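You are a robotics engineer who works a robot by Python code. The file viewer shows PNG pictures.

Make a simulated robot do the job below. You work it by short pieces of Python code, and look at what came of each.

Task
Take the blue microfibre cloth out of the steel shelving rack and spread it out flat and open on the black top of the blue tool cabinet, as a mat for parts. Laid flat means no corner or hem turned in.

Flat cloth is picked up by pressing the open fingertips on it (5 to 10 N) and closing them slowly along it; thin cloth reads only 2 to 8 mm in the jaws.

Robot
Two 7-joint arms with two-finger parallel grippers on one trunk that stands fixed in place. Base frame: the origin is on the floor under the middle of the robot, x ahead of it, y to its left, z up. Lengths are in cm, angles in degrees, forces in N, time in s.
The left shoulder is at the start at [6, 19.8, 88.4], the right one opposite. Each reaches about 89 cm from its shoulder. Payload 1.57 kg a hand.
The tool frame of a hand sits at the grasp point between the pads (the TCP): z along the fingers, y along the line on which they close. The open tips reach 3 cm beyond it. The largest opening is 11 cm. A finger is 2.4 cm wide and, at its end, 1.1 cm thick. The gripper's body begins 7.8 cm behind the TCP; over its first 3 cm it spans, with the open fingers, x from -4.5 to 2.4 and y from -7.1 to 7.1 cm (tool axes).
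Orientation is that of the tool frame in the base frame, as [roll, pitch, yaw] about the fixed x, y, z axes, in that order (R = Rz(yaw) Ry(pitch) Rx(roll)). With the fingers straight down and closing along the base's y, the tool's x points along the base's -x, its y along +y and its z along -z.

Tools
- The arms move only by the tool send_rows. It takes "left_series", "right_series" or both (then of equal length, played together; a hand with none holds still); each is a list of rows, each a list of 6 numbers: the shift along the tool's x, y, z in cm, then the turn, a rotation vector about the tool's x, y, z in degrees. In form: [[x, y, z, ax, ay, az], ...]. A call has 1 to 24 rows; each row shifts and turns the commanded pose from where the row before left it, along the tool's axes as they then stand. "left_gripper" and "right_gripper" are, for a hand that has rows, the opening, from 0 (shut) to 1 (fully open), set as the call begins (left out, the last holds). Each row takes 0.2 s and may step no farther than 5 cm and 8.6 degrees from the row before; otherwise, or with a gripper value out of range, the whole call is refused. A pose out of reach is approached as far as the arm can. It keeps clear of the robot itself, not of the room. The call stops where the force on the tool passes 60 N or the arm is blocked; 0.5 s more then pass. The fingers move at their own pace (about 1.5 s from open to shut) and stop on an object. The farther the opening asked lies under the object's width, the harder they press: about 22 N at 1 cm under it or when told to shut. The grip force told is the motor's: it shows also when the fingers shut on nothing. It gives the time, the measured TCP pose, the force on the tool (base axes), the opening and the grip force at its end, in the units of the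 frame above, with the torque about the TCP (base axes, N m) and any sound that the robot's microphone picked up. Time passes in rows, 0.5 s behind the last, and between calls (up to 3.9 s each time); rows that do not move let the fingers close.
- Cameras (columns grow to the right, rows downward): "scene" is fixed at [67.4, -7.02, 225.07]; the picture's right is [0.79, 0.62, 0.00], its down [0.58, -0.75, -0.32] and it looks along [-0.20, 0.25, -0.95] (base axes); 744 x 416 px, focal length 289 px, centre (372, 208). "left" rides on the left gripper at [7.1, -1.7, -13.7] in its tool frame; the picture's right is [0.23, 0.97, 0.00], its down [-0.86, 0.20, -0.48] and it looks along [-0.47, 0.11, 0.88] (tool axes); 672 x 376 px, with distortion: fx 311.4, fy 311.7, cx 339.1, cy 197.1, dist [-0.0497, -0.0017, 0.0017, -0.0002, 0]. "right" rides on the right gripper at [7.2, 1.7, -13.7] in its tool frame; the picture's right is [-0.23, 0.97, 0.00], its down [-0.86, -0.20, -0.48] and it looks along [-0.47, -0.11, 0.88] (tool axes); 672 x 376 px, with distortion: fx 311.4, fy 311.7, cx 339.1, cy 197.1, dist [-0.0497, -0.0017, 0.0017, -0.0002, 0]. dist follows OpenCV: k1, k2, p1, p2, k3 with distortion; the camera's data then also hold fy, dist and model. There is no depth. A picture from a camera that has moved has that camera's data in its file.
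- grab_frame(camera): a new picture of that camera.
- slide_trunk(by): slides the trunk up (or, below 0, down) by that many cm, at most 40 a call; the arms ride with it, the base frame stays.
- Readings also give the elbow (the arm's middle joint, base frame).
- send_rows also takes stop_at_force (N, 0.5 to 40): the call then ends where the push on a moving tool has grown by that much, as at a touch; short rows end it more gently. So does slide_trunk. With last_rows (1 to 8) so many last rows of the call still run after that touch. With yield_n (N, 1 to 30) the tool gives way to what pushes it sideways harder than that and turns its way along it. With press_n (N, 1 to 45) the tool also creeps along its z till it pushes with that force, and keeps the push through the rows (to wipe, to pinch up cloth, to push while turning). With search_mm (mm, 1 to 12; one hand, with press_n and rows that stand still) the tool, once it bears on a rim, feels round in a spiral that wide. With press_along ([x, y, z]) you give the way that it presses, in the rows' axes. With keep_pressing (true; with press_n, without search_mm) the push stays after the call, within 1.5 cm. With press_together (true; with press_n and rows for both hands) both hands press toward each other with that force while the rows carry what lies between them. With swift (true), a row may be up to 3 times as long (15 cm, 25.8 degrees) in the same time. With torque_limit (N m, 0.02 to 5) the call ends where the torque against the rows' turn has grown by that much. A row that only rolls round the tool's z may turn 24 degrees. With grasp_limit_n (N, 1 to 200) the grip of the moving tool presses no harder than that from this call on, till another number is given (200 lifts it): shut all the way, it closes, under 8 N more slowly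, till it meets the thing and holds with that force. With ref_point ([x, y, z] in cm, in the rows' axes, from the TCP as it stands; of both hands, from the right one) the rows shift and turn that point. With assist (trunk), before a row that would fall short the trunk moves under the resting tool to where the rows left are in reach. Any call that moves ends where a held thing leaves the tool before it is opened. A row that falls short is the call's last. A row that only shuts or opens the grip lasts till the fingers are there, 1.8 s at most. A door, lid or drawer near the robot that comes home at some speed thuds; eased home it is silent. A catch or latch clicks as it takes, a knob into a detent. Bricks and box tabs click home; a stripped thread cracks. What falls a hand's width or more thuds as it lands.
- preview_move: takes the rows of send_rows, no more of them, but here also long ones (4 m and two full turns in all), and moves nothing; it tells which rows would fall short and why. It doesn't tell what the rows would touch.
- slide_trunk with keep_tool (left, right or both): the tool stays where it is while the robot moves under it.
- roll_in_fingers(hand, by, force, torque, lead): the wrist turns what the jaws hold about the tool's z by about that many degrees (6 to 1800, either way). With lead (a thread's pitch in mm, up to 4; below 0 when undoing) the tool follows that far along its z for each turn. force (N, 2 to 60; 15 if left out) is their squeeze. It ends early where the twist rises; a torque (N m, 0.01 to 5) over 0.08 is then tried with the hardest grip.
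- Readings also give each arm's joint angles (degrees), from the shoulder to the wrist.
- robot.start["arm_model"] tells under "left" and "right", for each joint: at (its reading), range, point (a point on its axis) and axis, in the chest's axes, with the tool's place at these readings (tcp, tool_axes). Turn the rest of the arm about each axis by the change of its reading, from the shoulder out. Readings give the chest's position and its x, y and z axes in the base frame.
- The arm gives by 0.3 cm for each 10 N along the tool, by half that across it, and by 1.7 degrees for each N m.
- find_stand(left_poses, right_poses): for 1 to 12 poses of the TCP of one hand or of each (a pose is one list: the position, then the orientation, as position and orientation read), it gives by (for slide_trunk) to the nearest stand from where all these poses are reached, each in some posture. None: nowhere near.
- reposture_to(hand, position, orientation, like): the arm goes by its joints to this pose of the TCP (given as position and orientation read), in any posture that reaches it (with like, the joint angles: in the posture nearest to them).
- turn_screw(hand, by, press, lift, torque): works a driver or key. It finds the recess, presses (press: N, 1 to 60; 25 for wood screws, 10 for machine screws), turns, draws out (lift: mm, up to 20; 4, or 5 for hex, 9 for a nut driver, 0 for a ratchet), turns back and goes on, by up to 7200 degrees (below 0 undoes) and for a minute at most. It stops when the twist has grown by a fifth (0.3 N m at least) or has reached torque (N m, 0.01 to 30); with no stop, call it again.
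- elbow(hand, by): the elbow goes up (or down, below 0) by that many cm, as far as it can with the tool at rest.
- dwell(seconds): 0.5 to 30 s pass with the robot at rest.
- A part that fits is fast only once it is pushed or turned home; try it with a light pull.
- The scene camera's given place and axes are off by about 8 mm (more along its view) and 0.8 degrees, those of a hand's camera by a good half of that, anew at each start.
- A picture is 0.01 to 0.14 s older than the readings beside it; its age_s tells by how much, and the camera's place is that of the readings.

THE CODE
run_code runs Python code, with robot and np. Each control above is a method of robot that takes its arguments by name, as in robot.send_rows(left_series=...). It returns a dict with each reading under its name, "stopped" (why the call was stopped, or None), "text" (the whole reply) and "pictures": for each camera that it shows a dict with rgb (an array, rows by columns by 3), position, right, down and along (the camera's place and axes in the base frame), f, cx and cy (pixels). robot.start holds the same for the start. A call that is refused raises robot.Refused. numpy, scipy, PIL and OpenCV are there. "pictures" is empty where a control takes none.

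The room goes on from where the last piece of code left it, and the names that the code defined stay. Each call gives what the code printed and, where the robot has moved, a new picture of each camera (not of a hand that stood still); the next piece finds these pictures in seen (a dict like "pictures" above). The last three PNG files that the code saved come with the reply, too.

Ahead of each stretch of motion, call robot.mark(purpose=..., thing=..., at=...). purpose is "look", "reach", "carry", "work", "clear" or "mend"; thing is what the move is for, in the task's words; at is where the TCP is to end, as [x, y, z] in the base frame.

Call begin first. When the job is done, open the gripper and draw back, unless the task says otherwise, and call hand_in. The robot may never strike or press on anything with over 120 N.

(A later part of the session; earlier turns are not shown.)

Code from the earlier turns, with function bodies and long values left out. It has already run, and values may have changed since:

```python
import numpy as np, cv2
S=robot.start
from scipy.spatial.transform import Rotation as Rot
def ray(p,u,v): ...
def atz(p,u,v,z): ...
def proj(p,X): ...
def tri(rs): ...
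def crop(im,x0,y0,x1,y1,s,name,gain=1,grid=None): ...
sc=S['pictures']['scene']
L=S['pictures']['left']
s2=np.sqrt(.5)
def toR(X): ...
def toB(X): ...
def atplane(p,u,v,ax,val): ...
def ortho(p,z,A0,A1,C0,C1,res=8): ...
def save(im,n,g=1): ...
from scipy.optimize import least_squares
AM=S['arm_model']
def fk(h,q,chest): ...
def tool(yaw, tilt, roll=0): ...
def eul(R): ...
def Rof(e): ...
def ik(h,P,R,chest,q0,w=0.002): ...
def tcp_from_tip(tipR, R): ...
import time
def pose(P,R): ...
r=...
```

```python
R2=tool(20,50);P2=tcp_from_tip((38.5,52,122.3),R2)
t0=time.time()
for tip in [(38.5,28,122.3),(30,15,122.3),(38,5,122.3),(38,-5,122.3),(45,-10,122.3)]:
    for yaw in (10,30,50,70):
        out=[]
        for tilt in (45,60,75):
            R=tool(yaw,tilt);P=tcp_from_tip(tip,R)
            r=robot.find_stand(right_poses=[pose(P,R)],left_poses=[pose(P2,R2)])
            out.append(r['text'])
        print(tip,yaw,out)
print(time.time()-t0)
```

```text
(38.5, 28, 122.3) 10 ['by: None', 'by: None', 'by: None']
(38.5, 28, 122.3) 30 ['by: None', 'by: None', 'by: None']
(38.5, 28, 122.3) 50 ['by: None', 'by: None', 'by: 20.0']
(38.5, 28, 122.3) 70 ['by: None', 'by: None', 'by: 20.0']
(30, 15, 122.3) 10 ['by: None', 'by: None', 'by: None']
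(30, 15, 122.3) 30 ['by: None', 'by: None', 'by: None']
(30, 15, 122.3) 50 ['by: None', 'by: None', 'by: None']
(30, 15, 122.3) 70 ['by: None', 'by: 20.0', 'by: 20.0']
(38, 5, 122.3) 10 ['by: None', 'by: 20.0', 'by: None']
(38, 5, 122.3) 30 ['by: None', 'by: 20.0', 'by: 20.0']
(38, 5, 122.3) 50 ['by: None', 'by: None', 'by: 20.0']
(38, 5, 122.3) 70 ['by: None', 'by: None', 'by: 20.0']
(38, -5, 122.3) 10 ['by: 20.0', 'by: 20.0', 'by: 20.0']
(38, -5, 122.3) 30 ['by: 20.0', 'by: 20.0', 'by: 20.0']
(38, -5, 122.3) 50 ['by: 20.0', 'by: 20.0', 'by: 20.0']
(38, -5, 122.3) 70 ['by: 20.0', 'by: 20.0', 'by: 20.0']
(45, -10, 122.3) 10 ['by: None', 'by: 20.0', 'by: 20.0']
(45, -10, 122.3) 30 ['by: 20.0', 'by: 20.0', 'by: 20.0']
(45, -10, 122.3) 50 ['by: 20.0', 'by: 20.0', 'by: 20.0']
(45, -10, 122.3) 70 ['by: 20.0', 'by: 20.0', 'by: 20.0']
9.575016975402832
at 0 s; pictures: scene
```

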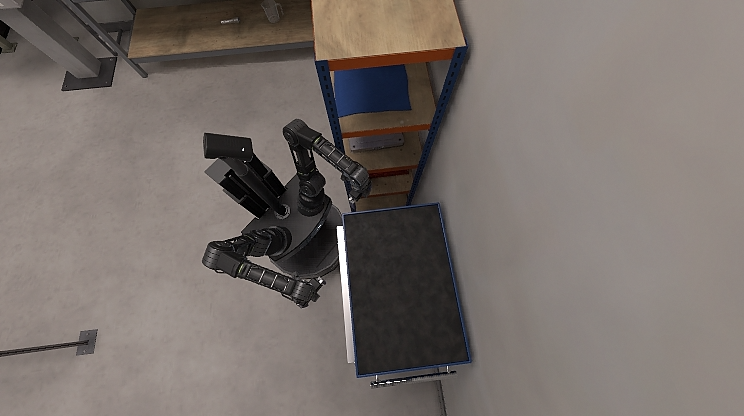

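```python
BOX=dict(postF=((34.3,15.8,0),(38.6,20.2,160)),postB=((75.2,15.8,0),(79.5,20.2,160)),
 top=((34.3,15.8,154.8),(79.5,110,160)),shelf=((34.3,15.8,117.8),(79.5,110,122.2)),shelf2=((34.3,15.8,80.5),(79.5,110,85.2)),
 cab=((33.7,-78,0),(79.5,-10.3,98.3)),hand=((30.3,-73,20),(34,-16,96)),wall=((82,-200,0),(100,200,300)))
def bdist(X,b):
    lo,hi=np.array(b[0]),np.array(b[1]);d=np.maximum(lo-X,X-hi)
    return np.linalg.norm(np.maximum(d,0),axis=1)+np.minimum(d.max(1),0)
def spheres(h,q,chest):
    T,R,p,a=fk(h,q,chest);o=[]
    def seg(u,v,r,n,nm):
        for s in np.linspace(0,1,n):o.append((u+(v-u)*s,r,nm))
    seg(p[1],p[3],5,8,'upper');seg(p[3],p[4],6,4,'elbow');seg(p[4],p[5],4,10,'fore');seg(p[5],p[6],5,3,'wrist')
    for z in (-15,-10.5):
        for y in (-4,0,4):o.append((T+R@[-1,y,z],3.8,'body'))
    o.append((T+R@[7.1,-1.7 if h=='left' else 1.7,-14.5],3,'cam'))
    for z in (-5,-2):
        for y in (-3.5,3.5):o.append((T+R@[0,y,z],1.5,'fing'))
    return o
def clear(h,q,chest):
    o=spheres(h,q,chest);X=toR(np.array([s[0] for s in o]));r=np.array([s[1] for s in o]);res=[]
    for n,b in BOX.items():
        d=bdist(X,b)-r;i=d.argmin();res.append((round(float(d[i]),1),n,o[i][2]))
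    return sorted(res)[:3]
def ik_el(h,P,R,chest,q0,el,w=0.01):
    rg=np.array(AM[h]['range'])
    def f(q):
        T,Rt,p,_=fk(h,q,chest)
        return np.r_[T-P,np.degrees(Rot.from_matrix(Rt@R.T).as_rotvec())*.5,w*(toR(p[3])-el)]
    r=least_squares(f,np.clip(q0,rg[:,0]+1.1,rg[:,1]-1.1),bounds=(rg[:,0]+1,rg[:,1]-1),max_nfev=100)
    return r.x,np.linalg.norm(r.fun[:6])
qL0=np.array(S['left_joint angles'])
print('start',clear('left',qL0,88.4),clear('left',qL0,114))
for ch in (114,108):
  for yaw in (50,60,70):
    for tilt in (40,50):
        R=tool(yaw,tilt);P=tcp_from_tip((64,27.1,122.3),R)
        for el in ((25,9,150),(27,-3,145)):
            q,e=ik_el('left',P,R,ch,qL0,np.array(el))
            p=fk('left',q,ch)[2]
            print(ch,yaw,tilt,round(e,2),q.round(0),toR(p[3]).round(0),clear('left',q,ch)[:2])
```

```text
start [(2.0, 'postF', 'elbow'), (2.0, 'shelf', 'elbow'), (2.3, 'cab', 'body')] [(2.0, 'postF', 'elbow'), (7.2, 'top', 'elbow'), (11.3, 'shelf', 'upper')]
114 50 40 0.0 [ 90. -25.  35. 102. -28.  54.  52.] [ 20.   8. 145.] [(0.2, 'postF', 'fore'), (3.1, 'shelf', 'fing')]
114 50 40 0.0 [125. -42.  46. 102.  12.  50.  22.] [ 24.  -3. 142.] [(3.1, 'shelf', 'fing'), (5.4, 'postF', 'fore')]
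114 50 50 0.0 [ 82. -28.  33. 112. -45.  47.  69.] [ 18.   9. 145.] [(1.4, 'postF', 'fore'), (2.6, 'shelf', 'fing')]
114 50 50 0.0 [118. -46.  45. 112.   1.  37.  33.] [ 21.  -4. 142.] [(2.6, 'shelf', 'fing'), (6.0, 'postF', 'fore')]
114 60 40 0.0 [ 95. -21.  43.  97. -34.  61.  65.] [ 22.   9. 145.] [(-0.1, 'postF', 'elbow'), (3.1, 'shelf', 'fing')]
114 60 40 0.0 [127. -40.  52.  98.   2.  55.  40.] [ 25.  -2. 142.] [(3.1, 'shelf', 'fing'), (6.4, 'top', 'wrist')]
114 60 50 0.0 [ 87. -23.  42. 106. -50.  58.  80.] [ 20.   9. 145.] [(1.1, 'postF', 'elbow'), (2.6, 'shelf', 'fing')]
114 60 50 0.0 [120. -43.  52. 106. -13.  45.  54.] [ 23.  -3. 142.] [(2.6, 'shelf', 'fing'), (8.1, 'postF', 'fore')]
114 70 40 0.0 [105. -18.  55.  92. -37.  69.  76.] [ 25.   9. 144.] [(0.0, 'postF', 'elbow'), (3.1, 'shelf', 'fing')]
114 70 40 0.0 [128. -34.  59.  92. -11.  62.  58.] [ 26.   0. 142.] [(3.1, 'shelf', 'fing'), (6.1, 'postB', 'body')]
114 70 50 0.0 [ 99. -19.  55. 100. -51.  68.  88.] [ 24.   9. 144.] [(1.1, 'postF', 'elbow'), (2.6, 'shelf', 'fing')]
114 70 50 0.0 [125. -39.  60. 100. -20.  55.  68.] [ 25.  -2. 142.] [(2.6, 'shelf', 'fing'), (6.7, 'postB', 'body')]
108 50 40 0.0 [ 90. -24.  35.  91. -25.  63.  46.] [ 20.   9. 139.] [(0.2, 'postF', 'fore'), (3.1, 'shelf', 'fing')]
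108 50 40 0.0 [123. -39.  43.  91.   8.  60.  24.] [ 24.  -1. 137.] [(3.1, 'shelf', 'fing'), (4.6, 'postF', 'fore')]
108 50 50 0.0 [ 81. -28.  32. 102. -40.  55.  60.] [ 17.   9. 139.] [(1.4, 'postF', 'fore'), (2.6, 'shelf', 'fing')]
108 50 50 0.0 [115. -43.  42. 102.  -2.  47.  33.] [ 21.  -2. 136.] [(2.6, 'shelf', 'fing'), (5.4, 'postF', 'fore')]
108 60 40 0.0 [ 96. -21.  44.  86. -32.  70.  59.] [ 22.   9. 139.] [(-0.2, 'postF', 'elbow'), (3.1, 'shelf', 'fing')]
108 60 40 0.0 [125. -36.  50.  86.  -2.  64.  39.] [ 25.  -0. 137.] [(3.1, 'shelf', 'fing'), (6.1, 'postF', 'fore')]
108 60 50 0.0 [ 86. -23.  41.  96. -46.  65.  72.] [ 20.   9. 139.] [(1.3, 'postF', 'elbow'), (2.6, 'shelf', 'fing')]
108 60 50 0.0 [117. -40.  49.  96. -14.  54.  51.] [ 22.  -1. 137.] [(2.6, 'shelf', 'fing'), (7.4, 'postF', 'fore')]
108 70 40 0.0 [107. -17.  57.  81. -36.  78.  69.] [ 25.   9. 138.] [(-0.1, 'postF', 'elbow'), (3.1, 'shelf', 'fing')]
108 70 40 0.0 [128. -31.  58.  81. -13.  72.  55.] [ 27.   2. 137.] [(3.1, 'shelf', 'fing'), (5.7, 'postF', 'elbow')]
108 70 50 0.0 [ 98. -19.  54.  90. -48.  75.  80.] [ 23.   9. 139.] [(1.0, 'postF', 'elbow'), (2.6, 'shelf', 'fing')]
108 70 50 0.0 [123. -36.  57.  90. -22.  64.  64.] [ 25.  -0. 137.] [(2.6, 'shelf', 'fing'), (6.7, 'postB', 'body')]
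at 0 s; pictures: none, as the robot has not moved
```

```python
def pathclear(h,qa,qb,ch,n=21,verbose=False):
    w=[];Ta=fk(h,qa,ch)[0];Tb=fk(h,qb,ch)[0];dev=0
    for s in np.linspace(0,1,n):
        q=qa+(qb-qa)*s;c=clear(h,q,ch)[0];T,R,p,_=fk(h,q,ch)
        u=(Tb-Ta)/np.linalg.norm(Tb-Ta);dev=max(dev,np.linalg.norm(np.cross(T-Ta,u)))
        w.append((c,round(s,2)))
        if verbose:print(round(s,2),toR(T).round(0),toR(p[3]).round(0),toR(p[5]).round(0),c)
    return min(w),round(dev,1)
for ch in (114,110):
  for yaw,tilt in ((50,45),(60,45),(60,55)):
    R=tool(yaw,tilt);P=tcp_from_tip((64,27.1,122.3),R);Ppre=P-R[:,2]*10
    for el in ((24,3,145),(25,-2,145)):
        for seed in ([-55,42,-130,100,0,50,40],[110,-40,45,100,0,50,40]):
            q,e=ik_el('left',P,R,ch,np.array(seed,float),np.array(el))
            qp,e2=ik('left',Ppre,R,ch,q)
            print(ch,yaw,tilt,round(e,2),q.round(0),toR(fk('left',q,ch)[2][3]).round(0),[c for c in clear('left',q,ch) if c[2]!='fing'][0],'| pre',qp.round(0),pathclear('left',qL0,qp,ch))
```

```text
114 50 45 0.0 [ -74.   35. -137.  107.  -15.   44.   44.] [ 20.   2. 144.] (3.5, 'postF', 'fore') | pre [ -82.   44. -142.  102.  -12.   59.   42.] (((-4.6, 'postF', 'elbow'), np.float64(0.25)), np.float64(19.2))
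114 50 45 0.0 [106. -35.  43. 107. -15.  44.  44.] [ 20.   2. 144.] (3.5, 'postF', 'fore') | pre [ 98. -43.  38. 102. -12.  59.  42.] (((2.0, 'postF', 'elbow'), np.float64(0.0)), np.float64(2.6))
114 50 45 0.0 [ -62.   42. -135.  107.    2.   43.   31.] [ 22.  -2. 142.] (5.1, 'postF', 'fore') | pre [ -71.   50. -142.  102.    3.   58.   30.] (((-4.5, 'postF', 'elbow'), np.float64(0.25)), np.float64(20.7))
114 50 45 0.0 [118. -42.  45. 107.   2.  43.  31.] [ 22.  -2. 142.] (5.1, 'postF', 'fore') | pre [109. -50.  38. 102.   3.  58.  30.] (((2.0, 'postF', 'elbow'), np.float64(0.0)), np.float64(2.0))
114 60 45 0.0 [ -70.   32. -130.  102.  -24.   53.   60.] [ 22.   3. 144.] (4.9, 'postF', 'elbow') | pre [ -78.   38. -133.   96.  -20.   67.   58.] (((-4.5, 'postF', 'elbow'), np.float64(0.25)), np.float64(17.8))
114 60 45 0.0 [110. -32.  50. 102. -24.  53.  60.] [ 22.   3. 144.] (4.9, 'postF', 'elbow') | pre [102. -38.  47.  96. -20.  67.  58.] (((2.0, 'postF', 'elbow'), np.float64(0.0)), np.float64(2.1))
114 60 45 0.0 [ -59.   39. -128.  102.   -9.   50.   50.] [ 23.  -1. 142.] (7.0, 'postF', 'fore') | pre [ -68.   45. -133.   96.   -7.   65.   48.] (((-4.6, 'postF', 'elbow'), np.float64(0.25)), np.float64(19.4))
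114 60 45 0.0 [121. -39.  52. 102.  -9.  50.  50.] [ 23.  -1. 142.] (7.0, 'postF', 'fore') | pre [112. -45.  47.  96.  -7.  65.  48.] (((2.0, 'postF', 'elbow'), np.float64(0.0)), np.float64(1.5))
114 60 55 0.0 [ -76.   33. -129.  110.  -42.   48.   78.] [ 20.   3. 144.] (6.1, 'postF', 'elbow') | pre [ -86.   40. -130.  107.  -36.   62.   74.] (((-4.0, 'postF', 'elbow'), np.float64(0.25)), np.float64(18.1))
114 60 55 0.0 [104. -33.  51. 110. -42.  48.  78.] [ 20.   3. 144.] (6.1, 'postF', 'elbow') | pre [ 94. -40.  50. 107. -36.  62.  74.] (((2.0, 'postF', 'elbow'), np.float64(0.0)), np.float64(2.0))
114 60 55 0.0 [ -66.   41. -127.  110.  -27.   43.   68.] [ 21.  -2. 143.] (8.2, 'postF', 'fore') | pre [ -77.   48. -130.  107.  -23.   57.   64.] (((-3.8, 'postF', 'elbow'), np.float64(0.25)), np.float64(20.0))
114 60 55 0.0 [114. -41.  53. 110. -27.  43.  68.] [ 21.  -2. 143.] (8.2, 'postF', 'fore') | pre [103. -48.  50. 107. -23.  57.  64.] (((2.0, 'postF', 'elbow'), np.float64(0.0)), np.float64(1.5))
110 50 45 0.0 [ -76.   34. -139.  100.  -15.   51.   42.] [ 20.   3. 140.] (3.1, 'postF', 'fore') | pre [ -82.   41. -143.   94.  -12.   65.   40.] (((-4.8, 'postF', 'elbow'), np.float64(0.25)), np.float64(18.8))
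110 50 45 0.0 [104. -34.  41. 100. -15.  51.  42.] [ 20.   3. 140.] (3.1, 'postF', 'fore') | pre [ 98. -41.  37.  94. -12.  65.  40.] (((1.6, 'shelf', 'fing'), np.float64(0.55)), np.float64(3.0))
110 50 45 0.0 [ -64.   40. -137.  100.   -0.   50.   31.] [ 22.  -1. 139.] (4.7, 'postF', 'fore') | pre [ -71.   47. -143.   94.    1.   64.   30.] (((-4.8, 'postF', 'elbow'), np.float64(0.25)), np.float64(20.2))
110 50 45 0.0 [116. -40.  43. 100.  -1.  50.  31.] [ 22.  -1. 139.] (4.7, 'postF', 'fore') | pre [109. -47.  37.  94.   1.  64.  30.] (((1.5, 'shelf', 'fing'), np.float64(0.5)), np.float64(2.3))
110 60 45 0.0 [ -72.   31. -132.   95.  -24.   59.   57.] [ 22.   4. 140.] (4.5, 'postF', 'elbow') | pre [ -77.   36. -133.   87.  -21.   73.   55.] (((-4.8, 'postF', 'elbow'), np.float64(0.3)), np.float64(17.5))
110 60 45 0.0 [108. -30.  48.  95. -24.  59.  57.] [ 22.   4. 140.] (4.5, 'postF', 'elbow') | pre [103. -36.  47.  87. -21.  73.  55.] (((2.0, 'postF', 'elbow'), np.float64(0.0)), np.float64(2.4))
110 60 45 0.0 [ -61.   37. -130.   95.  -11.   56.   48.] [ 23.  -0. 139.] (6.5, 'postF', 'fore') | pre [ -68.   42. -134.   87.   -9.   71.   47.] (((-4.9, 'postF', 'elbow'), np.float64(0.25)), np.float64(19.0))
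110 60 45 0.0 [119. -37.  50.  95. -11.  56.  48.] [ 23.  -0. 139.] (6.5, 'postF', 'fore') | pre [112. -42.  46.  87.  -9.  71.  47.] (((2.0, 'postF', 'elbow'), np.float64(0.0)), np.float64(1.8))
110 60 55 0.0 [ -79.   32. -132.  104.  -40.   53.   73.] [ 20.   3. 140.] (5.8, 'postF', 'elbow') | pre [ -86.   39. -132.  100.  -35.   66.   69.] (((-4.2, 'postF', 'elbow'), np.float64(0.25)), np.float64(17.9))
110 60 55 0.0 [101. -32.  48. 104. -40.  53.  73.] [ 20.   3. 140.] (5.8, 'postF', 'elbow') | pre [ 94. -39.  48. 100. -35.  66.  69.] (((2.0, 'postF', 'elbow'), np.float64(0.0)), np.float64(2.4))
110 60 55 0.0 [ -68.   39. -130.  104.  -27.   48.   63.] [ 21.  -1. 139.] (7.7, 'postF', 'fore') | pre [ -77.   46. -132.  100.  -23.   62.   61.] (((-4.1, 'postF', 'elbow'), np.float64(0.25)), np.float64(19.6))
110 60 55 0.0 [112. -39.  50. 104. -27.  48.  63.] [ 21.  -1. 139.] (7.7, 'postF', 'fore') | pre [103. -46.  48. 100. -23.  62.  61.] (((2.0, 'postF', 'elbow'), np.float64(0.0)), np.float64(1.9))
at 0 s; pictures: none, as the robot has not moved
```

```python
_sp=spheres
def spheres(h,q,chest,op=11):
    o=[s for s in _sp(h,q,chest) if s[2]!='fing'];T,R,_,_=fk(h,q,chest)
    for z in (-5,-1,2):
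        for y in (-1,1):o.append((T+R@[0,y*(op/2+.6),z],1.4,'fing'))
    return o
ch=113.4
Rg=tool(60,45);Pg=tcp_from_tip((64,27.1,122.3),Rg)
qg,e=ik_el('left',Pg,Rg,ch,np.array([110,-40,45,100,0,50,40.]),np.array([24,0,145]))
print(qg,e,toR(Pg),clear('left',qg,ch))
Ppre=Pg-Rg[:,2]*10+[0,0,1.5]
qp,e=ik_el('left',Ppre,Rg,ch,qg,np.array([23,-4,145]))
print(qp,e,toR(Ppre))
print(pathclear('left',qL0,qp,ch,verbose=True))
for q in [(331,203),(327,196),(320,226),(300,250)]: print(toR(atz(sc,*q,72)))
```

```text
[116.03 -35.78  50.97 101.04 -15.92  51.81  53.93] 0.00012235831489727377 [ 63.29  25.88 125.13] [(0.1, 'shelf', 'fing'), (5.7, 'postB', 'fing'), (6.1, 'postF', 'fore')]
[113.74 -45.11  45.81  91.45  -6.05  67.65  45.63] 0.0004040609082137623 [ 59.76  19.75 133.7 ]
0.0 [ 42.  -2. 116.] [ 18.  21. 142.] [ 42.  -1. 140.] (2.0, 'postF', 'elbow')
0.05 [ 44.  -1. 117.] [ 17.  21. 142.] [ 43.  -0. 141.] (2.5, 'postF', 'elbow')
0.1 [ 45.   0. 118.] [ 16.  20. 142.] [ 44.   1. 142.] (2.6, 'postF', 'fore')
0.15 [ 46.   1. 119.] [ 15.  19. 143.] [ 44.   2. 143.] (2.5, 'postF', 'fore')
0.2 [ 48.   3. 120.] [ 14.  18. 143.] [ 44.   3. 144.] (2.5, 'postF', 'fore')
0.25 [ 49.   4. 121.] [ 14.  17. 143.] [ 45.   4. 144.] (2.6, 'postF', 'fore')
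0.3 [ 50.   5. 122.] [ 13.  16. 143.] [ 45.   5. 145.] (2.8, 'postF', 'fore')
0.35 [ 51.   6. 123.] [ 13.  15. 143.] [ 45.   5. 146.] (2.0, 'shelf', 'fing')
0.4 [ 52.   7. 124.] [ 12.  14. 143.] [ 45.   6. 147.] (0.7, 'shelf', 'fing')
0.45 [ 52.   9. 125.] [ 12.  12. 144.] [ 45.   6. 148.] (-0.2, 'shelf', 'fing')
0.5 [ 53.  10. 126.] [ 12.  11. 144.] [ 45.   7. 148.] (0.6, 'shelf', 'fing')
0.55 [ 54.  11. 127.] [ 12.   9. 144.] [ 45.   7. 149.] (1.6, 'shelf', 'fing')
0.6 [ 54.  12. 128.] [ 12.   8. 144.] [ 46.   7. 150.] (2.7, 'shelf', 'fing')
0.65 [ 55.  13. 129.] [ 13.   6. 144.] [ 46.   7. 150.] (3.7, 'shelf', 'fing')
0.7 [ 56.  14. 130.] [ 13.   5. 144.] [ 46.   7. 151.] (4.6, 'shelf', 'fing')
0.75 [ 56.  15. 131.] [ 14.   3. 143.] [ 47.   6. 151.] (5.2, 'top', 'wrist')
0.8 [ 57.  16. 131.] [ 15.   2. 143.] [ 47.   6. 151.] (5.4, 'top', 'wrist')
0.85 [ 58.  17. 132.] [ 16.   0. 143.] [ 48.   6. 151.] (5.5, 'top', 'wrist')
0.9 [ 58.  18. 133.] [ 17.  -1. 142.] [ 49.   5. 151.] (5.5, 'top', 'wrist')
0.95 [ 59.  19. 133.] [ 18.  -2. 142.] [ 50.   5. 151.] (5.7, 'top', 'wrist')
1.0 [ 60.  20. 134.] [ 20.  -3. 141.] [ 51.   5. 151.] (5.9, 'top', 'wrist')
(((-0.2, 'shelf', 'fing'), np.float64(0.45)), np.float64(1.6))
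[26.4   4.55 72.  ]
[24.47  9.03 72.  ]
[19.43 -8.06 72.  ]
[  8.03 -19.99  72.  ]
at 0 s; pictures: none, as the robot has not moved
```

```python
for tcp in [(57,12,132),(59,13,133),(60,12,131),(58,10,132)]:
  for yaw,tilt in ((55,45),(55,50),(60,50)):
    R=tool(yaw,tilt)
    for el in ((22,-4,145),):
        q,e=ik_el('left',toB(tcp),R,ch,qg,np.array(el))
        print(tcp,yaw,tilt,q.round(0),round(e,2),toR(fk('left',q,ch)[2][3]).round(0))
        mins={}
        for s in np.linspace(0,1,21):
            for c in clear('left',qL0+(q-qL0)*s,ch): mins[c[1:]]=min(mins.get(c[1:],99),c[0])
        print('    ',sorted([(v,k) for k,v in mins.items()])[:4])
```

```text
(57, 12, 132) 55 45 [100. -49.  49.  99. -11.  70.  54.] 0.0 [ 14.  -3. 141.]
     [(1.7, ('shelf', 'fing')), (2.0, ('postF', 'elbow')), (3.0, ('postF', 'fore')), (5.9, ('postF', 'body'))]
(57, 12, 132) 55 50 [ 97. -49.  50. 102. -18.  66.  60.] 0.0 [ 13.  -3. 141.]
     [(1.6, ('shelf', 'fing')), (2.0, ('postF', 'elbow')), (3.1, ('postF', 'fore')), (6.2, ('postF', 'body'))]
(57, 12, 132) 60 50 [ 99. -47.  53.  99. -21.  71.  66.] 0.0 [ 15.  -3. 141.]
     [(1.7, ('shelf', 'fing')), (2.0, ('postF', 'elbow')), (3.1, ('postF', 'fore')), (6.6, ('postF', 'body'))]
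(59, 13, 133) 55 45 [105. -47.  50.  94. -10.  70.  52.] 0.0 [ 17.  -3. 141.]
     [(1.9, ('shelf', 'fing')), (2.0, ('postF', 'elbow')), (2.9, ('postF', 'fore')), (6.5, ('postF', 'body'))]
(59, 13, 133) 55 50 [102. -47.  51.  98. -16.  66.  57.] 0.0 [ 15.  -3. 141.]
     [(1.7, ('shelf', 'fing')), (2.0, ('postF', 'elbow')), (3.0, ('postF', 'fore')), (6.6, ('postF', 'body'))]
(59, 13, 133) 60 50 [104. -45.  54.  95. -19.  70.  63.] 0.0 [ 17.  -3. 142.]
     [(1.8, ('shelf', 'fing')), (2.0, ('postF', 'elbow')), (3.0, ('postF', 'fore')), (7.0, ('postF', 'body'))]
(60, 12, 131) 55 45 [105. -45.  54.  96. -12.  68.  56.] 0.0 [ 17.  -3. 142.]
     [(2.0, ('postF', 'elbow')), (2.1, ('shelf', 'fing')), (3.0, ('postF', 'fore')), (7.4, ('postF', 'body'))]
(60, 12, 131) 55 50 [102. -46.  55.  99. -19.  65.  62.] 0.0 [ 16.  -3. 142.]
     [(1.9, ('shelf', 'fing')), (2.0, ('postF', 'elbow')), (3.1, ('postF', 'fore')), (7.6, ('postF', 'body'))]
(60, 12, 131) 60 50 [105. -44.  58.  96. -22.  69.  68.] 0.0 [ 17.  -3. 142.]
     [(2.0, ('postF', 'elbow')), (2.1, ('shelf', 'fing')), (3.1, ('postF', 'fore')), (7.6, ('top', 'elbow'))]
(58, 10, 132) 55 45 [101. -47.  53.  96. -13.  72.  58.] 0.0 [ 15.  -3. 142.]
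     [(2.0, ('postF', 'elbow')), (2.7, ('shelf', 'fing')), (3.1, ('postF', 'fore')), (7.1, ('postF', 'body'))]
(58, 10, 132) 55 50 [ 98. -47.  55.  99. -20.  69.  64.] 0.0 [ 14.  -2. 142.]
     [(2.0, ('postF', 'elbow')), (2.6, ('shelf', 'fing')), (3.2, ('postF', 'fore')), (7.3, ('postF', 'body'))]
(58, 10, 132) 60 50 [100. -45.  58.  96. -23.  73.  69.] 0.0 [ 16.  -2. 142.]
     [(2.0, ('postF', 'elbow')), (2.7, ('shelf', 'fing')), (3.2, ('postF', 'fore')), (7.6, ('top', 'elbow'))]
at 0 s; pictures: none, as the robot has not moved
```

```python
Rp=tool(55,50);Pp=toB((58,10,132))
qp,e=ik_el('left',Pp,Rp,ch,qg,np.array((22,-5,145)));print(qp,e)
robot.mark(purpose='reach',thing='blue microfibre cloth',at=[float(x) for x in Pp])
last=robot.slide_trunk(by=25);print(last['text'])
```

```text
[ 99.44 -48.66  54.23  98.97 -17.58  68.27  61.88] 0.0010573346591498905
t: 3.6
left_position: [31.03, 29.01, 115.64]
left_orientation: [179.9, -0.1, 180.0]
left_ft_force: [-0.6, 0.0, -0.2]
left_wrist_torque: [-0.02, 0.03, -0.04]
left_opening: 11.0
left_finger_force: 0.1
left_joint angles: [12.2, -23.4, 9.9, 121.6, -16.3, 80.7, -0.5]
left_elbow: [-2.18, 27.85, 141.96]
right_position: [43.42, -19.84, 115.74]
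right_orientation: [-180.0, -0.1, 180.0]
right_ft_force: [0.0, 0.3, 0.6]
right_wrist_torque: [0.03, 0.02, 0.03]
right_opening: 11.0
right_finger_force: 0.0
right_joint angles: [-9.2, 2.8, 4.7, 102.6, -20.0, 80.3, 18.3]
right_elbow: [11.06, -29.53, 142.47]
trunk travel left (down, up): [-58.2, 0.8]
chest position: [0.08, -0.05, 113.37]
chest axes: [[1.0, 0.0, -0.0007], [0.0, 1.0, -0.0001], [0.0007, 0.0001, 1.0]]
at 4 s; pictures: scene, right, left
```

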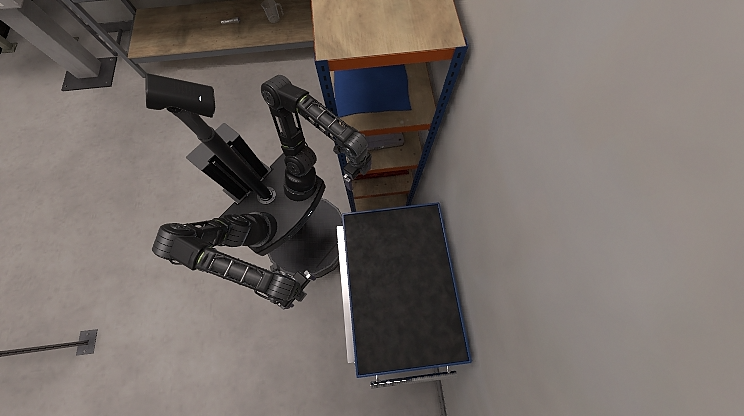

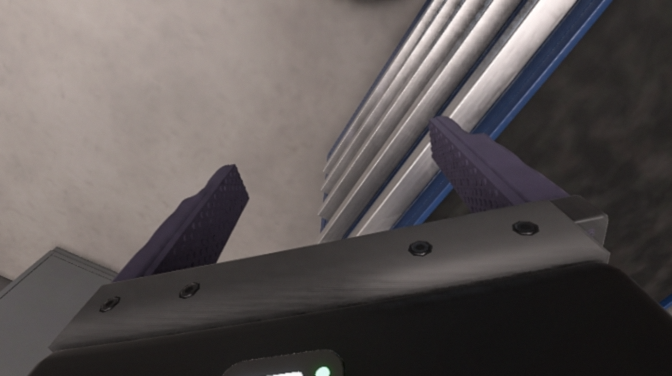

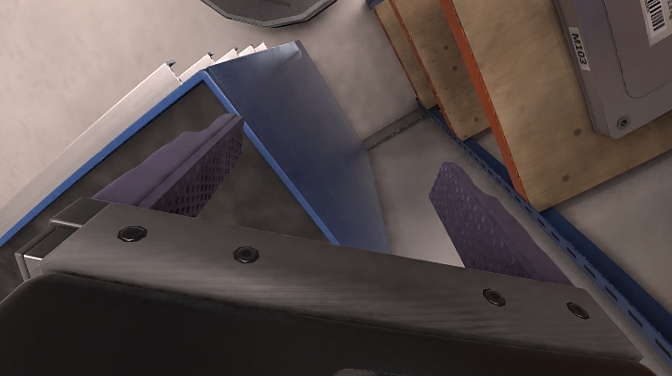

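```python
L1=seen['left'];R1=seen['right'];sc1=seen['scene']
X,e=tri([ray(L1,203,69.5),ray(sc,342.3,213.2)]);print('cab corner',toR(X),e)
X,e=tri([ray(L1,299,40),ray(L,289,43)]);print('cab bottom corner',toR(X),e)
X,e=tri([ray(L1,458,139),ray(L,503,178)]);print('shelf3',toR(X),e)
X,e=tri([ray(L1,622,123),ray(sc,399.3,139.3)]);print('screw',toR(X),e)
for C in (15,16,17): print(C,[atplane(L1,*q,1,C) for q in [(453,0),(528,207)]],[atplane(L,*q,1,C) for q in [(604,0),(652,322)]])
crop(L1['rgb'],150,0,672,260,2,'a.png',1.4,50)
```

```text
cab corner [ 33.   -10.44  97.35] [np.float64(0.9213450144375775), np.float64(0.9213450144375785)]
cab bottom corner [ 31.79 -10.28  14.9 ] [np.float64(0.14470670832182342), np.float64(0.14470670832183466)]
shelf3 [74.46 15.96 50.5 ] [np.float64(0.10297015578217704), np.float64(0.10297015578217315)]
screw [68.22 32.53 85.3 ] [np.float64(0.03471031762017465), np.float64(0.034710317620160615)]
15 [array([40.21, 15.  , 89.71]), array([72.54, 15.  , 88.05])] [array([42.06, 15.  , 86.35]), array([71.4 , 15.  , 86.19])]
16 [array([40.52, 16.  , 86.5 ]), array([75.47, 16.  , 84.71])] [array([42.51, 16.  , 84.91]), array([74.18, 16.  , 84.74])]
17 [array([40.84, 17.  , 83.29]), array([78.39, 17.  , 81.37])] [array([42.96, 17.  , 83.48]), array([76.96, 17.  , 83.29])]
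at 4 s; pictures: a.png
```

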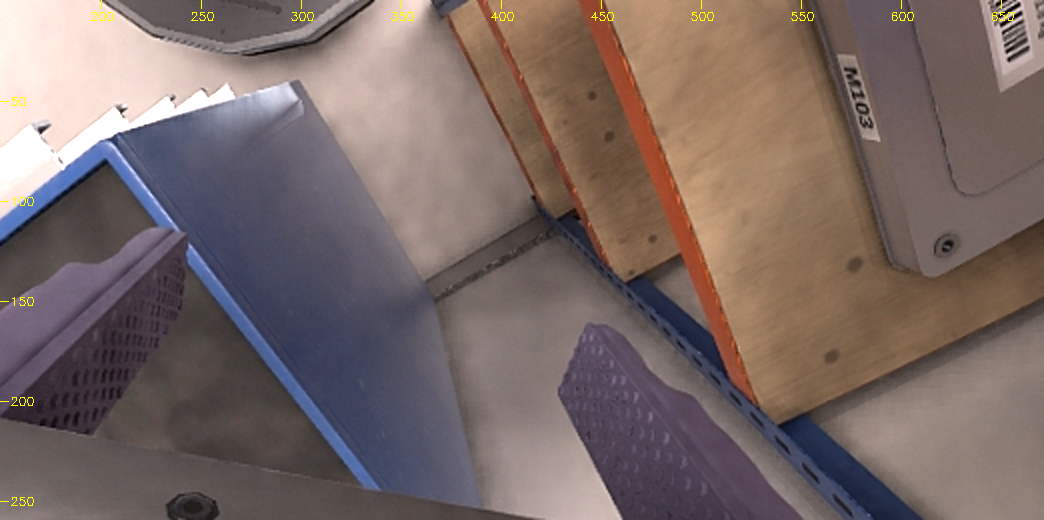

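```python
last=robot.reposture_to(hand='left',position=[float(x) for x in Pp],orientation=[float(x) for x in eul(Rp)],like=[float(x) for x in qp]);print(last['text'])
def state(r,h):
    return np.array(r[h+'_position']),Rof(r[h+'_orientation']),np.array(r[h+'_joint angles'])
def rep(r,hs=('left',)):
    for h in hs:
        P,R,q=state(r,h);print(h,'TCP',toR(P),'z',toR(R[:,2]),'y',toR(R[:,1]),'elbow',toR(r[h+'_elbow']),q,'F',r[h+'_ft_force'],'op',r[h+'_opening'],r[h+'_finger_force'],clear(h,q,r['chest position'][2]))
    print('stopped',r['stopped'],'chest',r['chest position'][2],'t',r['t'])
rep(last)
```

```text
t: 7.3
left_position: [34.04, 48.09, 132.01]
left_orientation: [-179.9, 50.1, -79.7]
left_ft_force: [-0.8, -0.7, -0.1]
left_wrist_torque: [0.01, 0.04, 0.01]
left_opening: 11.0
left_finger_force: 0.1
left_joint angles: [99.0, -48.2, 54.4, 99.0, -18.4, 68.4, 62.7]
left_elbow: [12.29, 7.67, 141.08]
right_position: [43.42, -19.86, 115.74]
right_orientation: [-180.0, -0.1, 180.0]
right_ft_force: [0.0, -0.7, 0.1]
right_wrist_torque: [0.01, 0.0, -0.01]
right_opening: 11.0
right_finger_force: 0.1
right_joint angles: [-9.2, 2.9, 4.8, 102.5, -20.0, 80.3, 18.4]
right_elbow: [11.06, -29.53, 142.47]
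trunk travel left (down, up): [-58.2, 0.8]
chest position: [0.12, -0.08, 113.39]
chest axes: [[1.0, 0.0, -0.0011], [0.0, 1.0, 0.0002], [0.0011, -0.0002, 1.0]]
left TCP [ 58.07   9.93 132.01] z [ 0.44  0.63 -0.64] y [-0.82  0.57 -0.  ] elbow [ 14.11  -3.27 141.08] [ 99.  -48.2  54.4  99.  -18.4  68.4  62.7] F [-0.8, -0.7, -0.1] op 11.0 0.1 [(7.2, 'shelf', 'fing'), (11.4, 'postF', 'body'), (12.5, 'postB', 'fing')]
stopped None chest 113.39 t 7.3
at 7 s; pictures: scene, left
```

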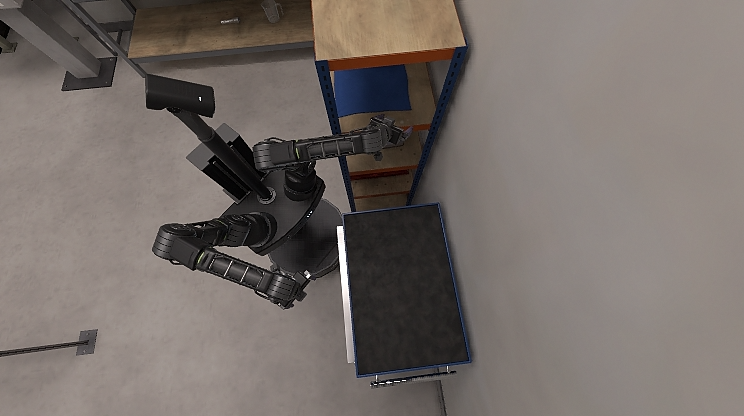

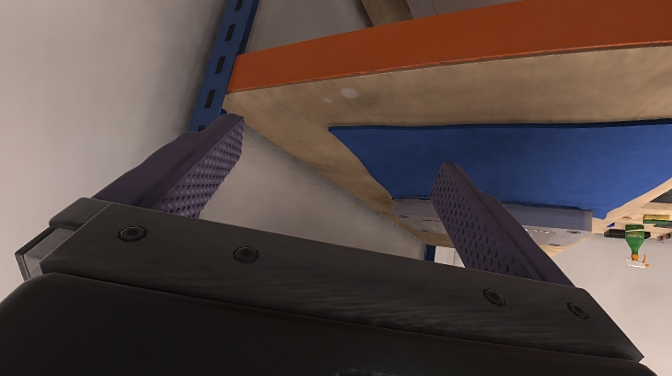

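```python
L2=seen['left']
crop(L2['rgb'],300,70,420,160,9,'a.png',1.5,10)
save(cv2.resize(L2['rgb'][::-1,::-1][100:376,0:480],None,fx=3,fy=3,interpolation=cv2.INTER_CUBIC),'b.png',1.5)
X,e=tri([ray(L2,328.5,128),ray(sc,410.8,109.5)]);print('F',toR(X),e)
X,e=tri([ray(L2,349,93),ray(sc,401.5,121.8)]);print('spot',toR(X),e)
for z in (121.5,122,122.5): print(z,[atplane(L2,*q,2,z) for q in [(328.5,128),(349,93),(226,92),(672,43),(394,200),(604,219)]])
save(ortho(L2,122.3,25,90,5,70,12),'c.png',1.5)
```

```text
F [ 68.94  24.92 120.62] [np.float64(0.053237969951678336), np.float64(0.05323796995166924)]
spot [ 64.2   19.89 119.7 ] [np.float64(0.048737661513580534), np.float64(0.04873766151357676)]
121.5 [array([ 67.87,  23.19, 121.5 ]), array([ 62.68,  17.2 , 121.5 ]), array([ 74.67,  14.8 , 121.5 ]), array([ 42.92,  15.02, 121.5 ]), array([ 69.7,  54.1, 121.5]), array([ 35.63,  57.02, 121.5 ])]
122 [array([ 67.26,  22.24, 122.  ]), array([ 62.25,  16.46, 122.  ]), array([ 73.81,  14.15, 122.  ]), array([ 43.21,  14.36, 122.  ]), array([ 69.02,  52.03, 122.  ]), array([ 36.18,  54.84, 122.  ])]
122.5 [array([ 66.64,  21.28, 122.5 ]), array([ 61.82,  15.72, 122.5 ]), array([ 72.94,  13.5 , 122.5 ]), array([ 43.5,  13.7, 122.5]), array([ 68.34,  49.95, 122.5 ]), array([ 36.73,  52.66, 122.5 ])]
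at 7 s; pictures: a.png, b.png, c.png
```

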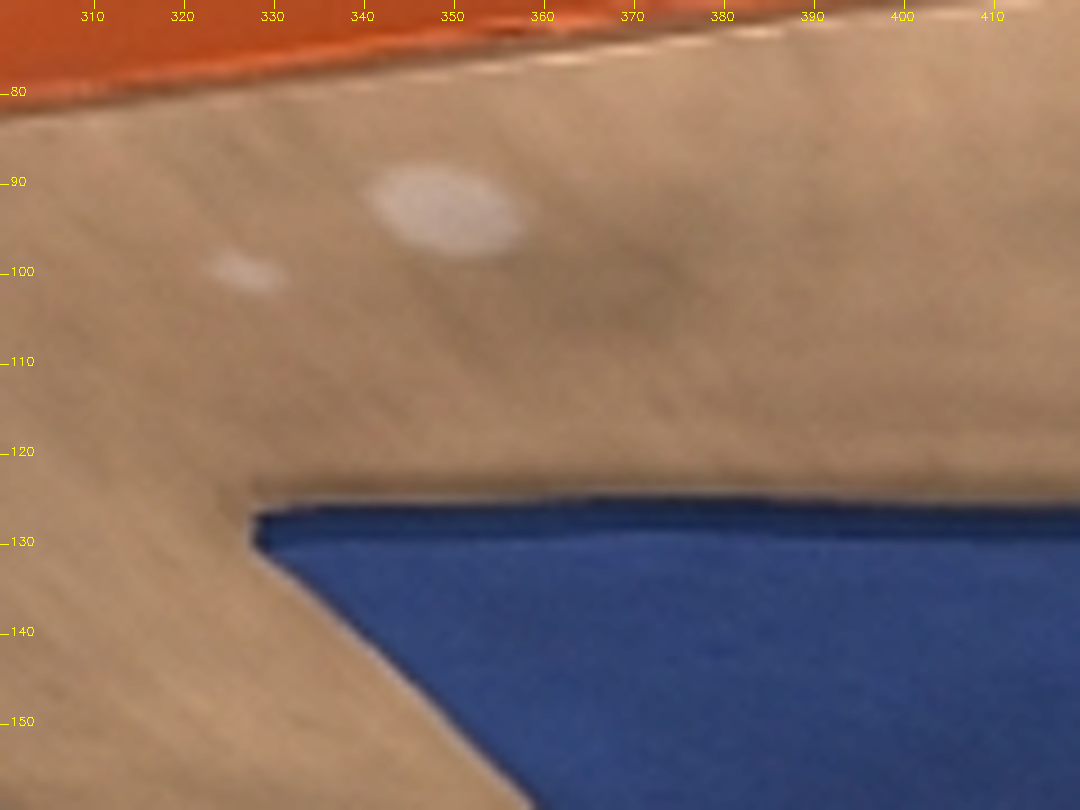

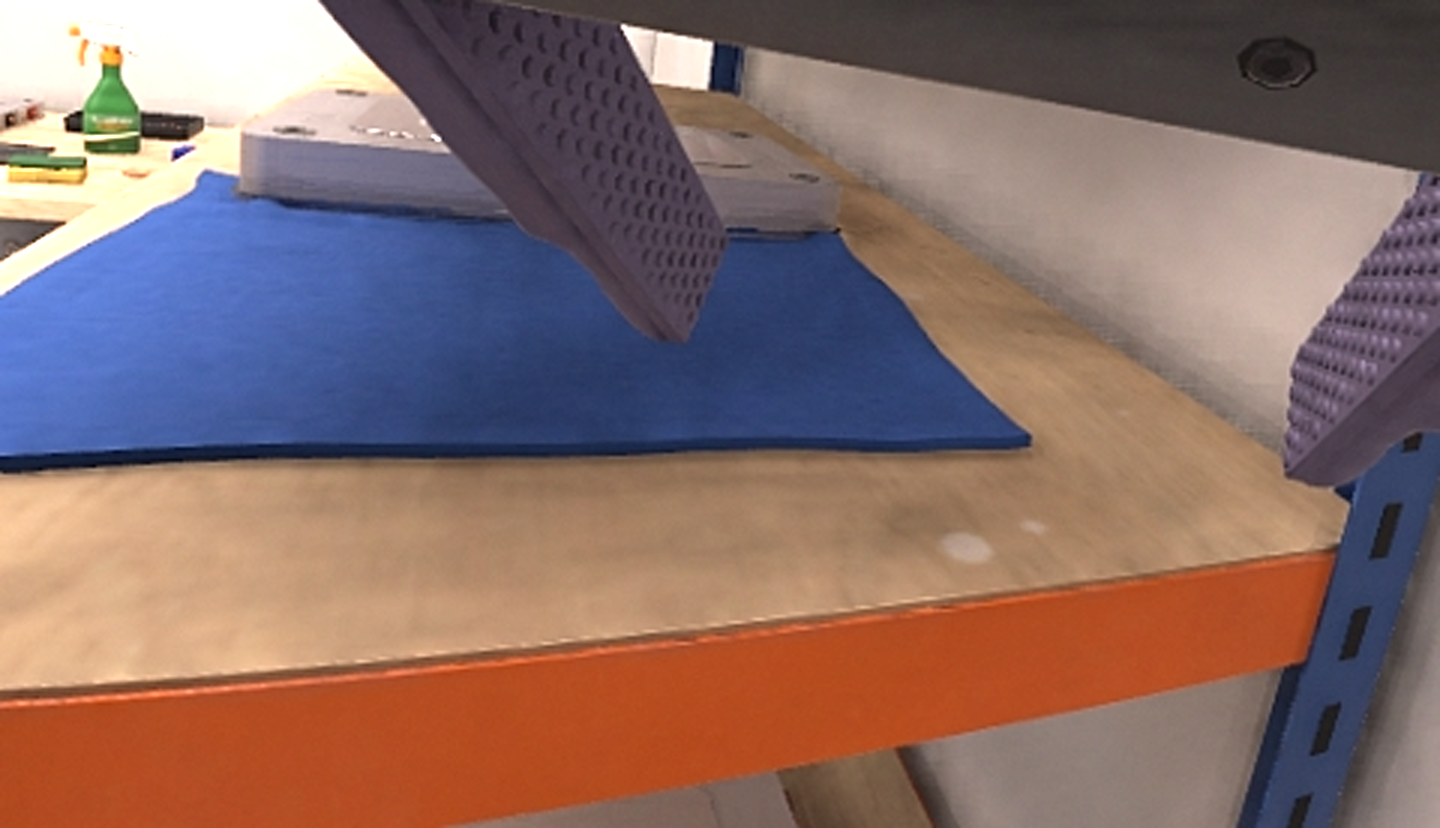

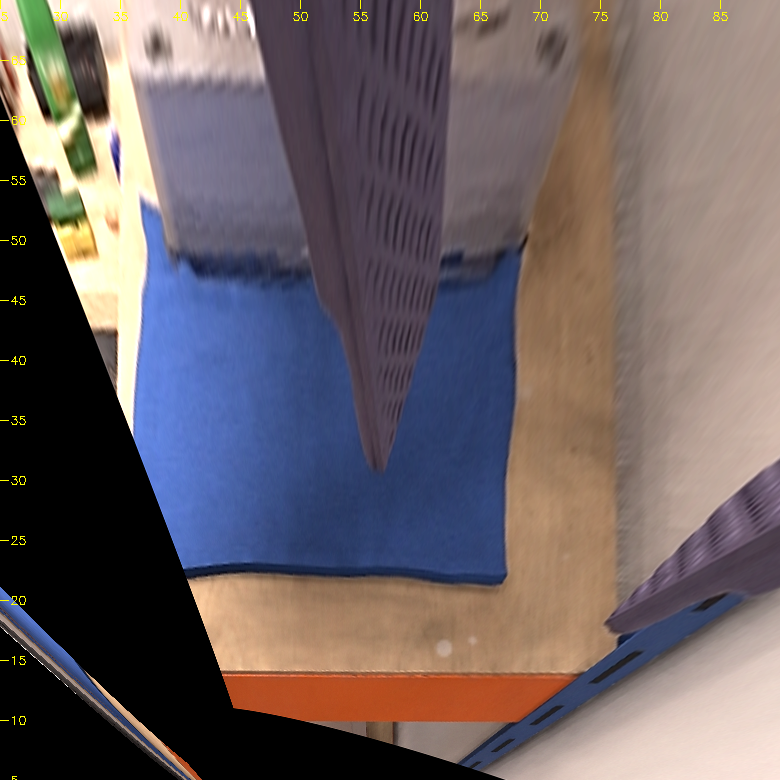

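```python
ims=[robot.grab_frame(camera='left')['pictures']['left']['rgb'].astype(float) for i in range(6)]
avg=np.mean(ims,0)
def up(im,x0,y0,x1,y1,s,n,g=1.5,flip=True):
    c=im[y0:y1,x0:x1]
    c=cv2.resize(c,None,fx=s,fy=s,interpolation=cv2.INTER_LANCZOS4)
    if flip:c=c[::-1,::-1]
    save(c,n,g)
up(avg,490,180,630,255,10,'a.png',1.3)
up(avg,370,175,470,245,12,'b.png',1.6)
```

```text
at 7 s; pictures: a.png, b.png
```

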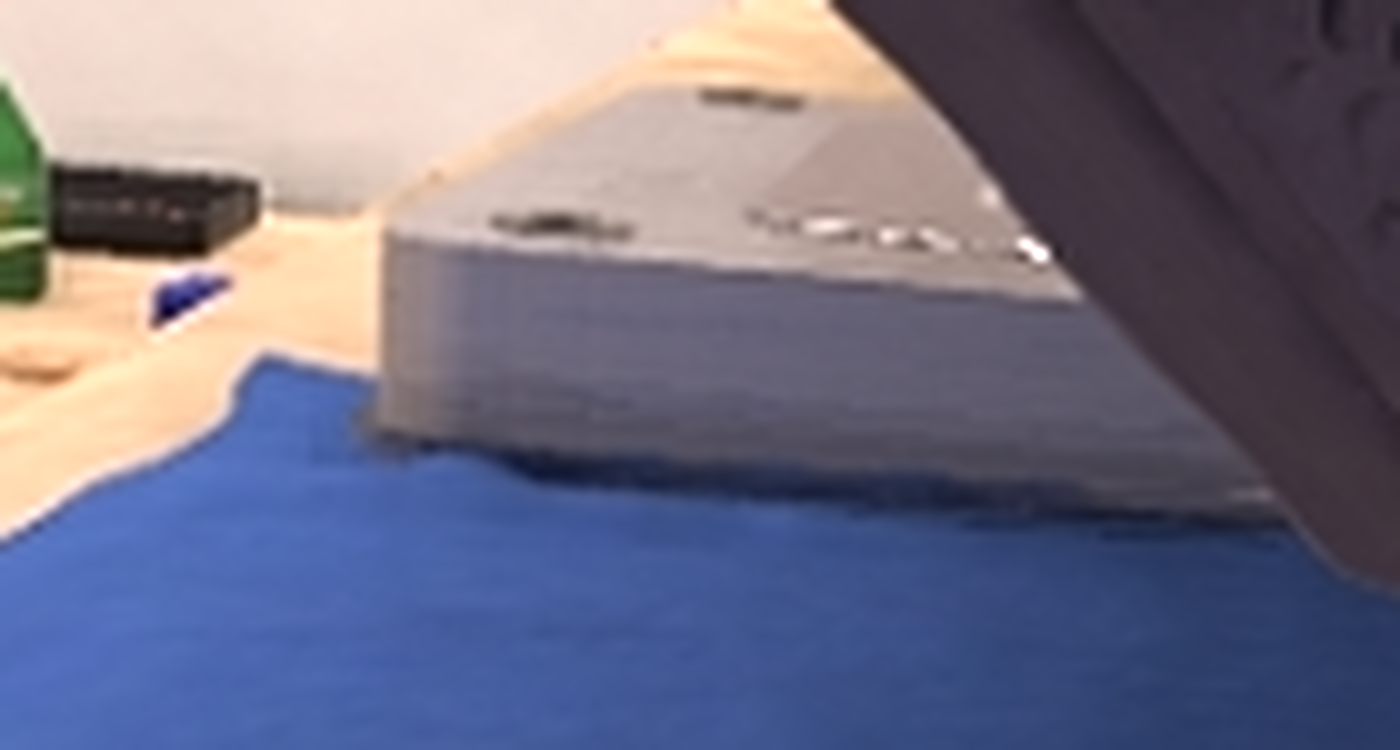

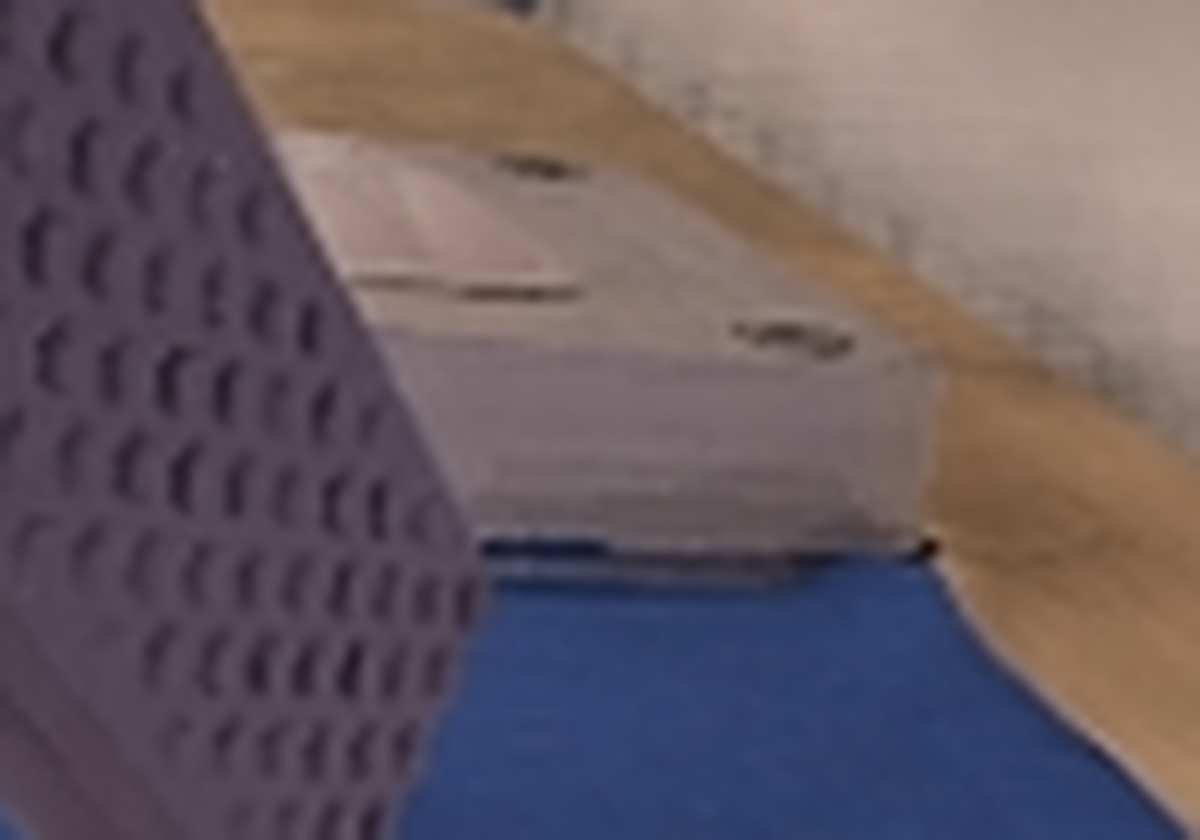

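```python
from scipy.interpolate import PchipInterpolator, CubicSpline
from scipy.spatial.transform import RotationSpline, Slerp
def path(P0,R0,wps,n,ease=True,ts=None):
    Ps=np.array([P0]+[w[0] for w in wps]);Rs=Rot.from_matrix(np.array([R0]+[w[1] for w in wps]))
    if ts is None:
        d=[max(np.linalg.norm(Ps[i+1]-Ps[i])/5,np.degrees((Rs[i].inv()*Rs[i+1]).magnitude())/8.6,1e-3) for i in range(len(wps))]
        ts=np.r_[0,np.cumsum(d)]/sum(d)
    s=np.linspace(0,1,n+1)
    if ease:
        m=(s[1:]+s[:-1])/2;v=np.minimum(1,np.minimum(m,1-m)/0.2*.7+.3);s=np.r_[0,np.cumsum(v)]/v.sum();s[-1]=1
    fP=PchipInterpolator(ts,Ps) if len(wps)>1 else (lambda t:Ps[0]+np.outer(t,Ps[1]-Ps[0]))
    fR=RotationSpline(ts,Rs) if len(wps)>1 else Slerp(ts,Rs)
    return fP(s),fR(s).as_matrix()
def rows_of(Ps,Rs):
    return [[float(x) for x in np.r_[Rs[i].T@(Ps[i+1]-Ps[i]),np.degrees(Rot.from_matrix(Rs[i].T@Rs[i+1]).as_rotvec())]] for i in range(len(Ps)-1)]
def mx(rows):
    a=np.array(rows);return np.linalg.norm(a[:,:3],axis=1).max().round(1),np.linalg.norm(a[:,3:],axis=1).max().round(1)
def sim(h,q,Ps,Rs,ch,verbose=True):
    for P,R in zip(Ps[1:],Rs[1:]):
        q,e=ik(h,P,R,ch,q,w=0.01)
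        if verbose:print(toR(P).round(0),q.round(0),round(e,1),toR(fk(h,q,ch)[2][3]).round(0),clear(h,q,ch)[:2])
    return q
P0,R0,q0=state(last,'left')
Rg=tool(57,46)
Fc=np.array([67.9,23.6,121.5]);dg=np.array([-s2,s2,0])
tip=Fc+dg*4.9
Pg=tcp_from_tip(tip,Rg)
Ph=Pg+toB((-1.5,-3,4.5))
Ps,Rs=path(P0,R0,[(Ph,Rg)],7);rows=rows_of(Ps,Rs);print(mx(rows))
sim('left',q0,Ps,Rs,113.4)
print(robot.preview_move(left_series=rows)['text'])
robot.mark(purpose='reach',thing='blue microfibre cloth',at=[float(x) for x in Pg])
last=robot.send_rows(left_series=rows,left_gripper=0.5);rep(last)
```

```text
(np.float64(2.3), np.float64(0.7))
[ 58.  11. 132.] [ 99. -47.  54.  99. -19.  67.  62.] 0.0 [ 15.  -3. 141.] [(6.8, 'shelf', 'fing'), (11.2, 'postF', 'body')]
[ 59.  13. 131.] [100. -45.  52. 100. -19.  65.  61.] 0.0 [ 15.  -2. 142.] [(6.3, 'shelf', 'fing'), (9.9, 'postB', 'fing')]
[ 60.  15. 131.] [101. -43.  51. 100. -20.  63.  60.] 0.0 [ 16.  -1. 142.] [(5.7, 'shelf', 'fing'), (8.5, 'postB', 'fing')]
[ 60.  17. 130.] [101. -41.  49. 101. -21.  62.  59.] 0.0 [ 17.  -1. 143.] [(5.2, 'shelf', 'fing'), (7.5, 'postB', 'fing')]
[ 61.  20. 130.] [102. -39.  48. 100. -21.  60.  58.] 0.0 [ 18.   0. 143.] [(4.7, 'shelf', 'fing'), (6.8, 'postB', 'fing')]
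[ 62.  22. 129.] [103. -37.  47. 100. -22.  58.  57.] 0.0 [ 19.   1. 143.] [(4.1, 'shelf', 'fing'), (6.1, 'postB', 'fing')]
[ 62.  23. 129.] [104. -35.  47.  99. -22.  58.  56.] 0.0 [ 20.   2. 143.] [(3.8, 'shelf', 'fing'), (5.8, 'postB', 'fing')]
every row is in reach
left TCP [ 62.1   22.92 128.8 ] z [ 0.39  0.6  -0.7 ] y [-0.84  0.55  0.  ] elbow [ 19.6    2.38 143.46] [103.1 -34.5  46.3  99.5 -22.9  57.9  56.5] F [-0.1, -0.2, -0.6] op 5.49 0.0 [(3.6, 'shelf', 'fing'), (5.9, 'postB', 'fing'), (6.1, 'postF', 'fore')]
stopped None chest 113.39 t 9.3
at 9 s; pictures: scene, left
```

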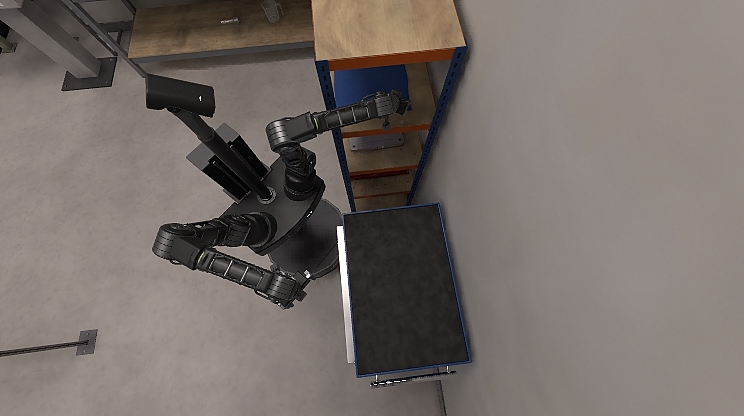

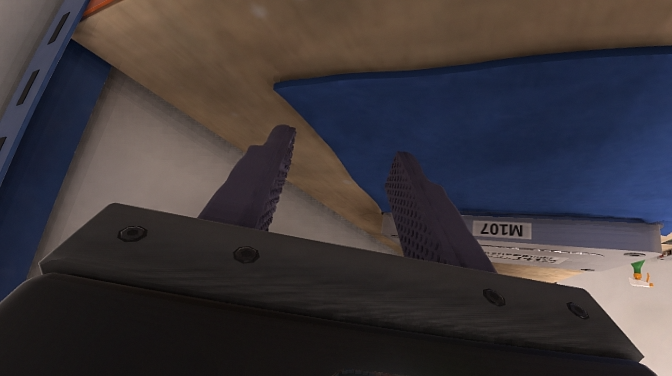

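```python
L3=seen['left']
def avgf(cam,n=5):
    ps=[robot.grab_frame(camera=cam)['pictures'][cam] for i in range(n)]
    p=dict(ps[-1]);p['rgb']=np.mean([x['rgb'].astype(float) for x in ps],0).astype(np.float32);return p
L3=avgf('left')
crop(L3['rgb'],250,60,430,180,6,'a.png',2,10)
up(L3['rgb'],360,190,672,290,5,'b.png',2)
X,e=tri([ray(L2,327.8,130),ray(L3,273.5,88.5)]);print('F top',toR(X),e)
P0,R0,q0=state(last,'left')
for y in (-2.75,2.75):
    print(proj(L3,P0+R0@[1.2,y,3]),proj(L3,P0+R0@[0.8,y,3]),proj(L3,P0+R0@[-1.2,y,3]))
for z in (121,121.5,122): print(z,atplane(L3,273.5,88.5,2,z))
```

```text
F top [ 67.46  22.51 122.08] [np.float64(0.012348294995778093), np.float64(0.01234829499577826)]
[[292.62 140.82]] [[291.48 147.58]] [[286.16 179.41]]
[[388.65 161.95]] [[386.58 168.28]] [[376.79 198.14]]
121 [ 68.62  23.73 121.  ]
121.5 [ 68.07  23.16 121.5 ]
122 [ 67.53  22.59 122.  ]
at 9 s; pictures: a.png, b.png
```

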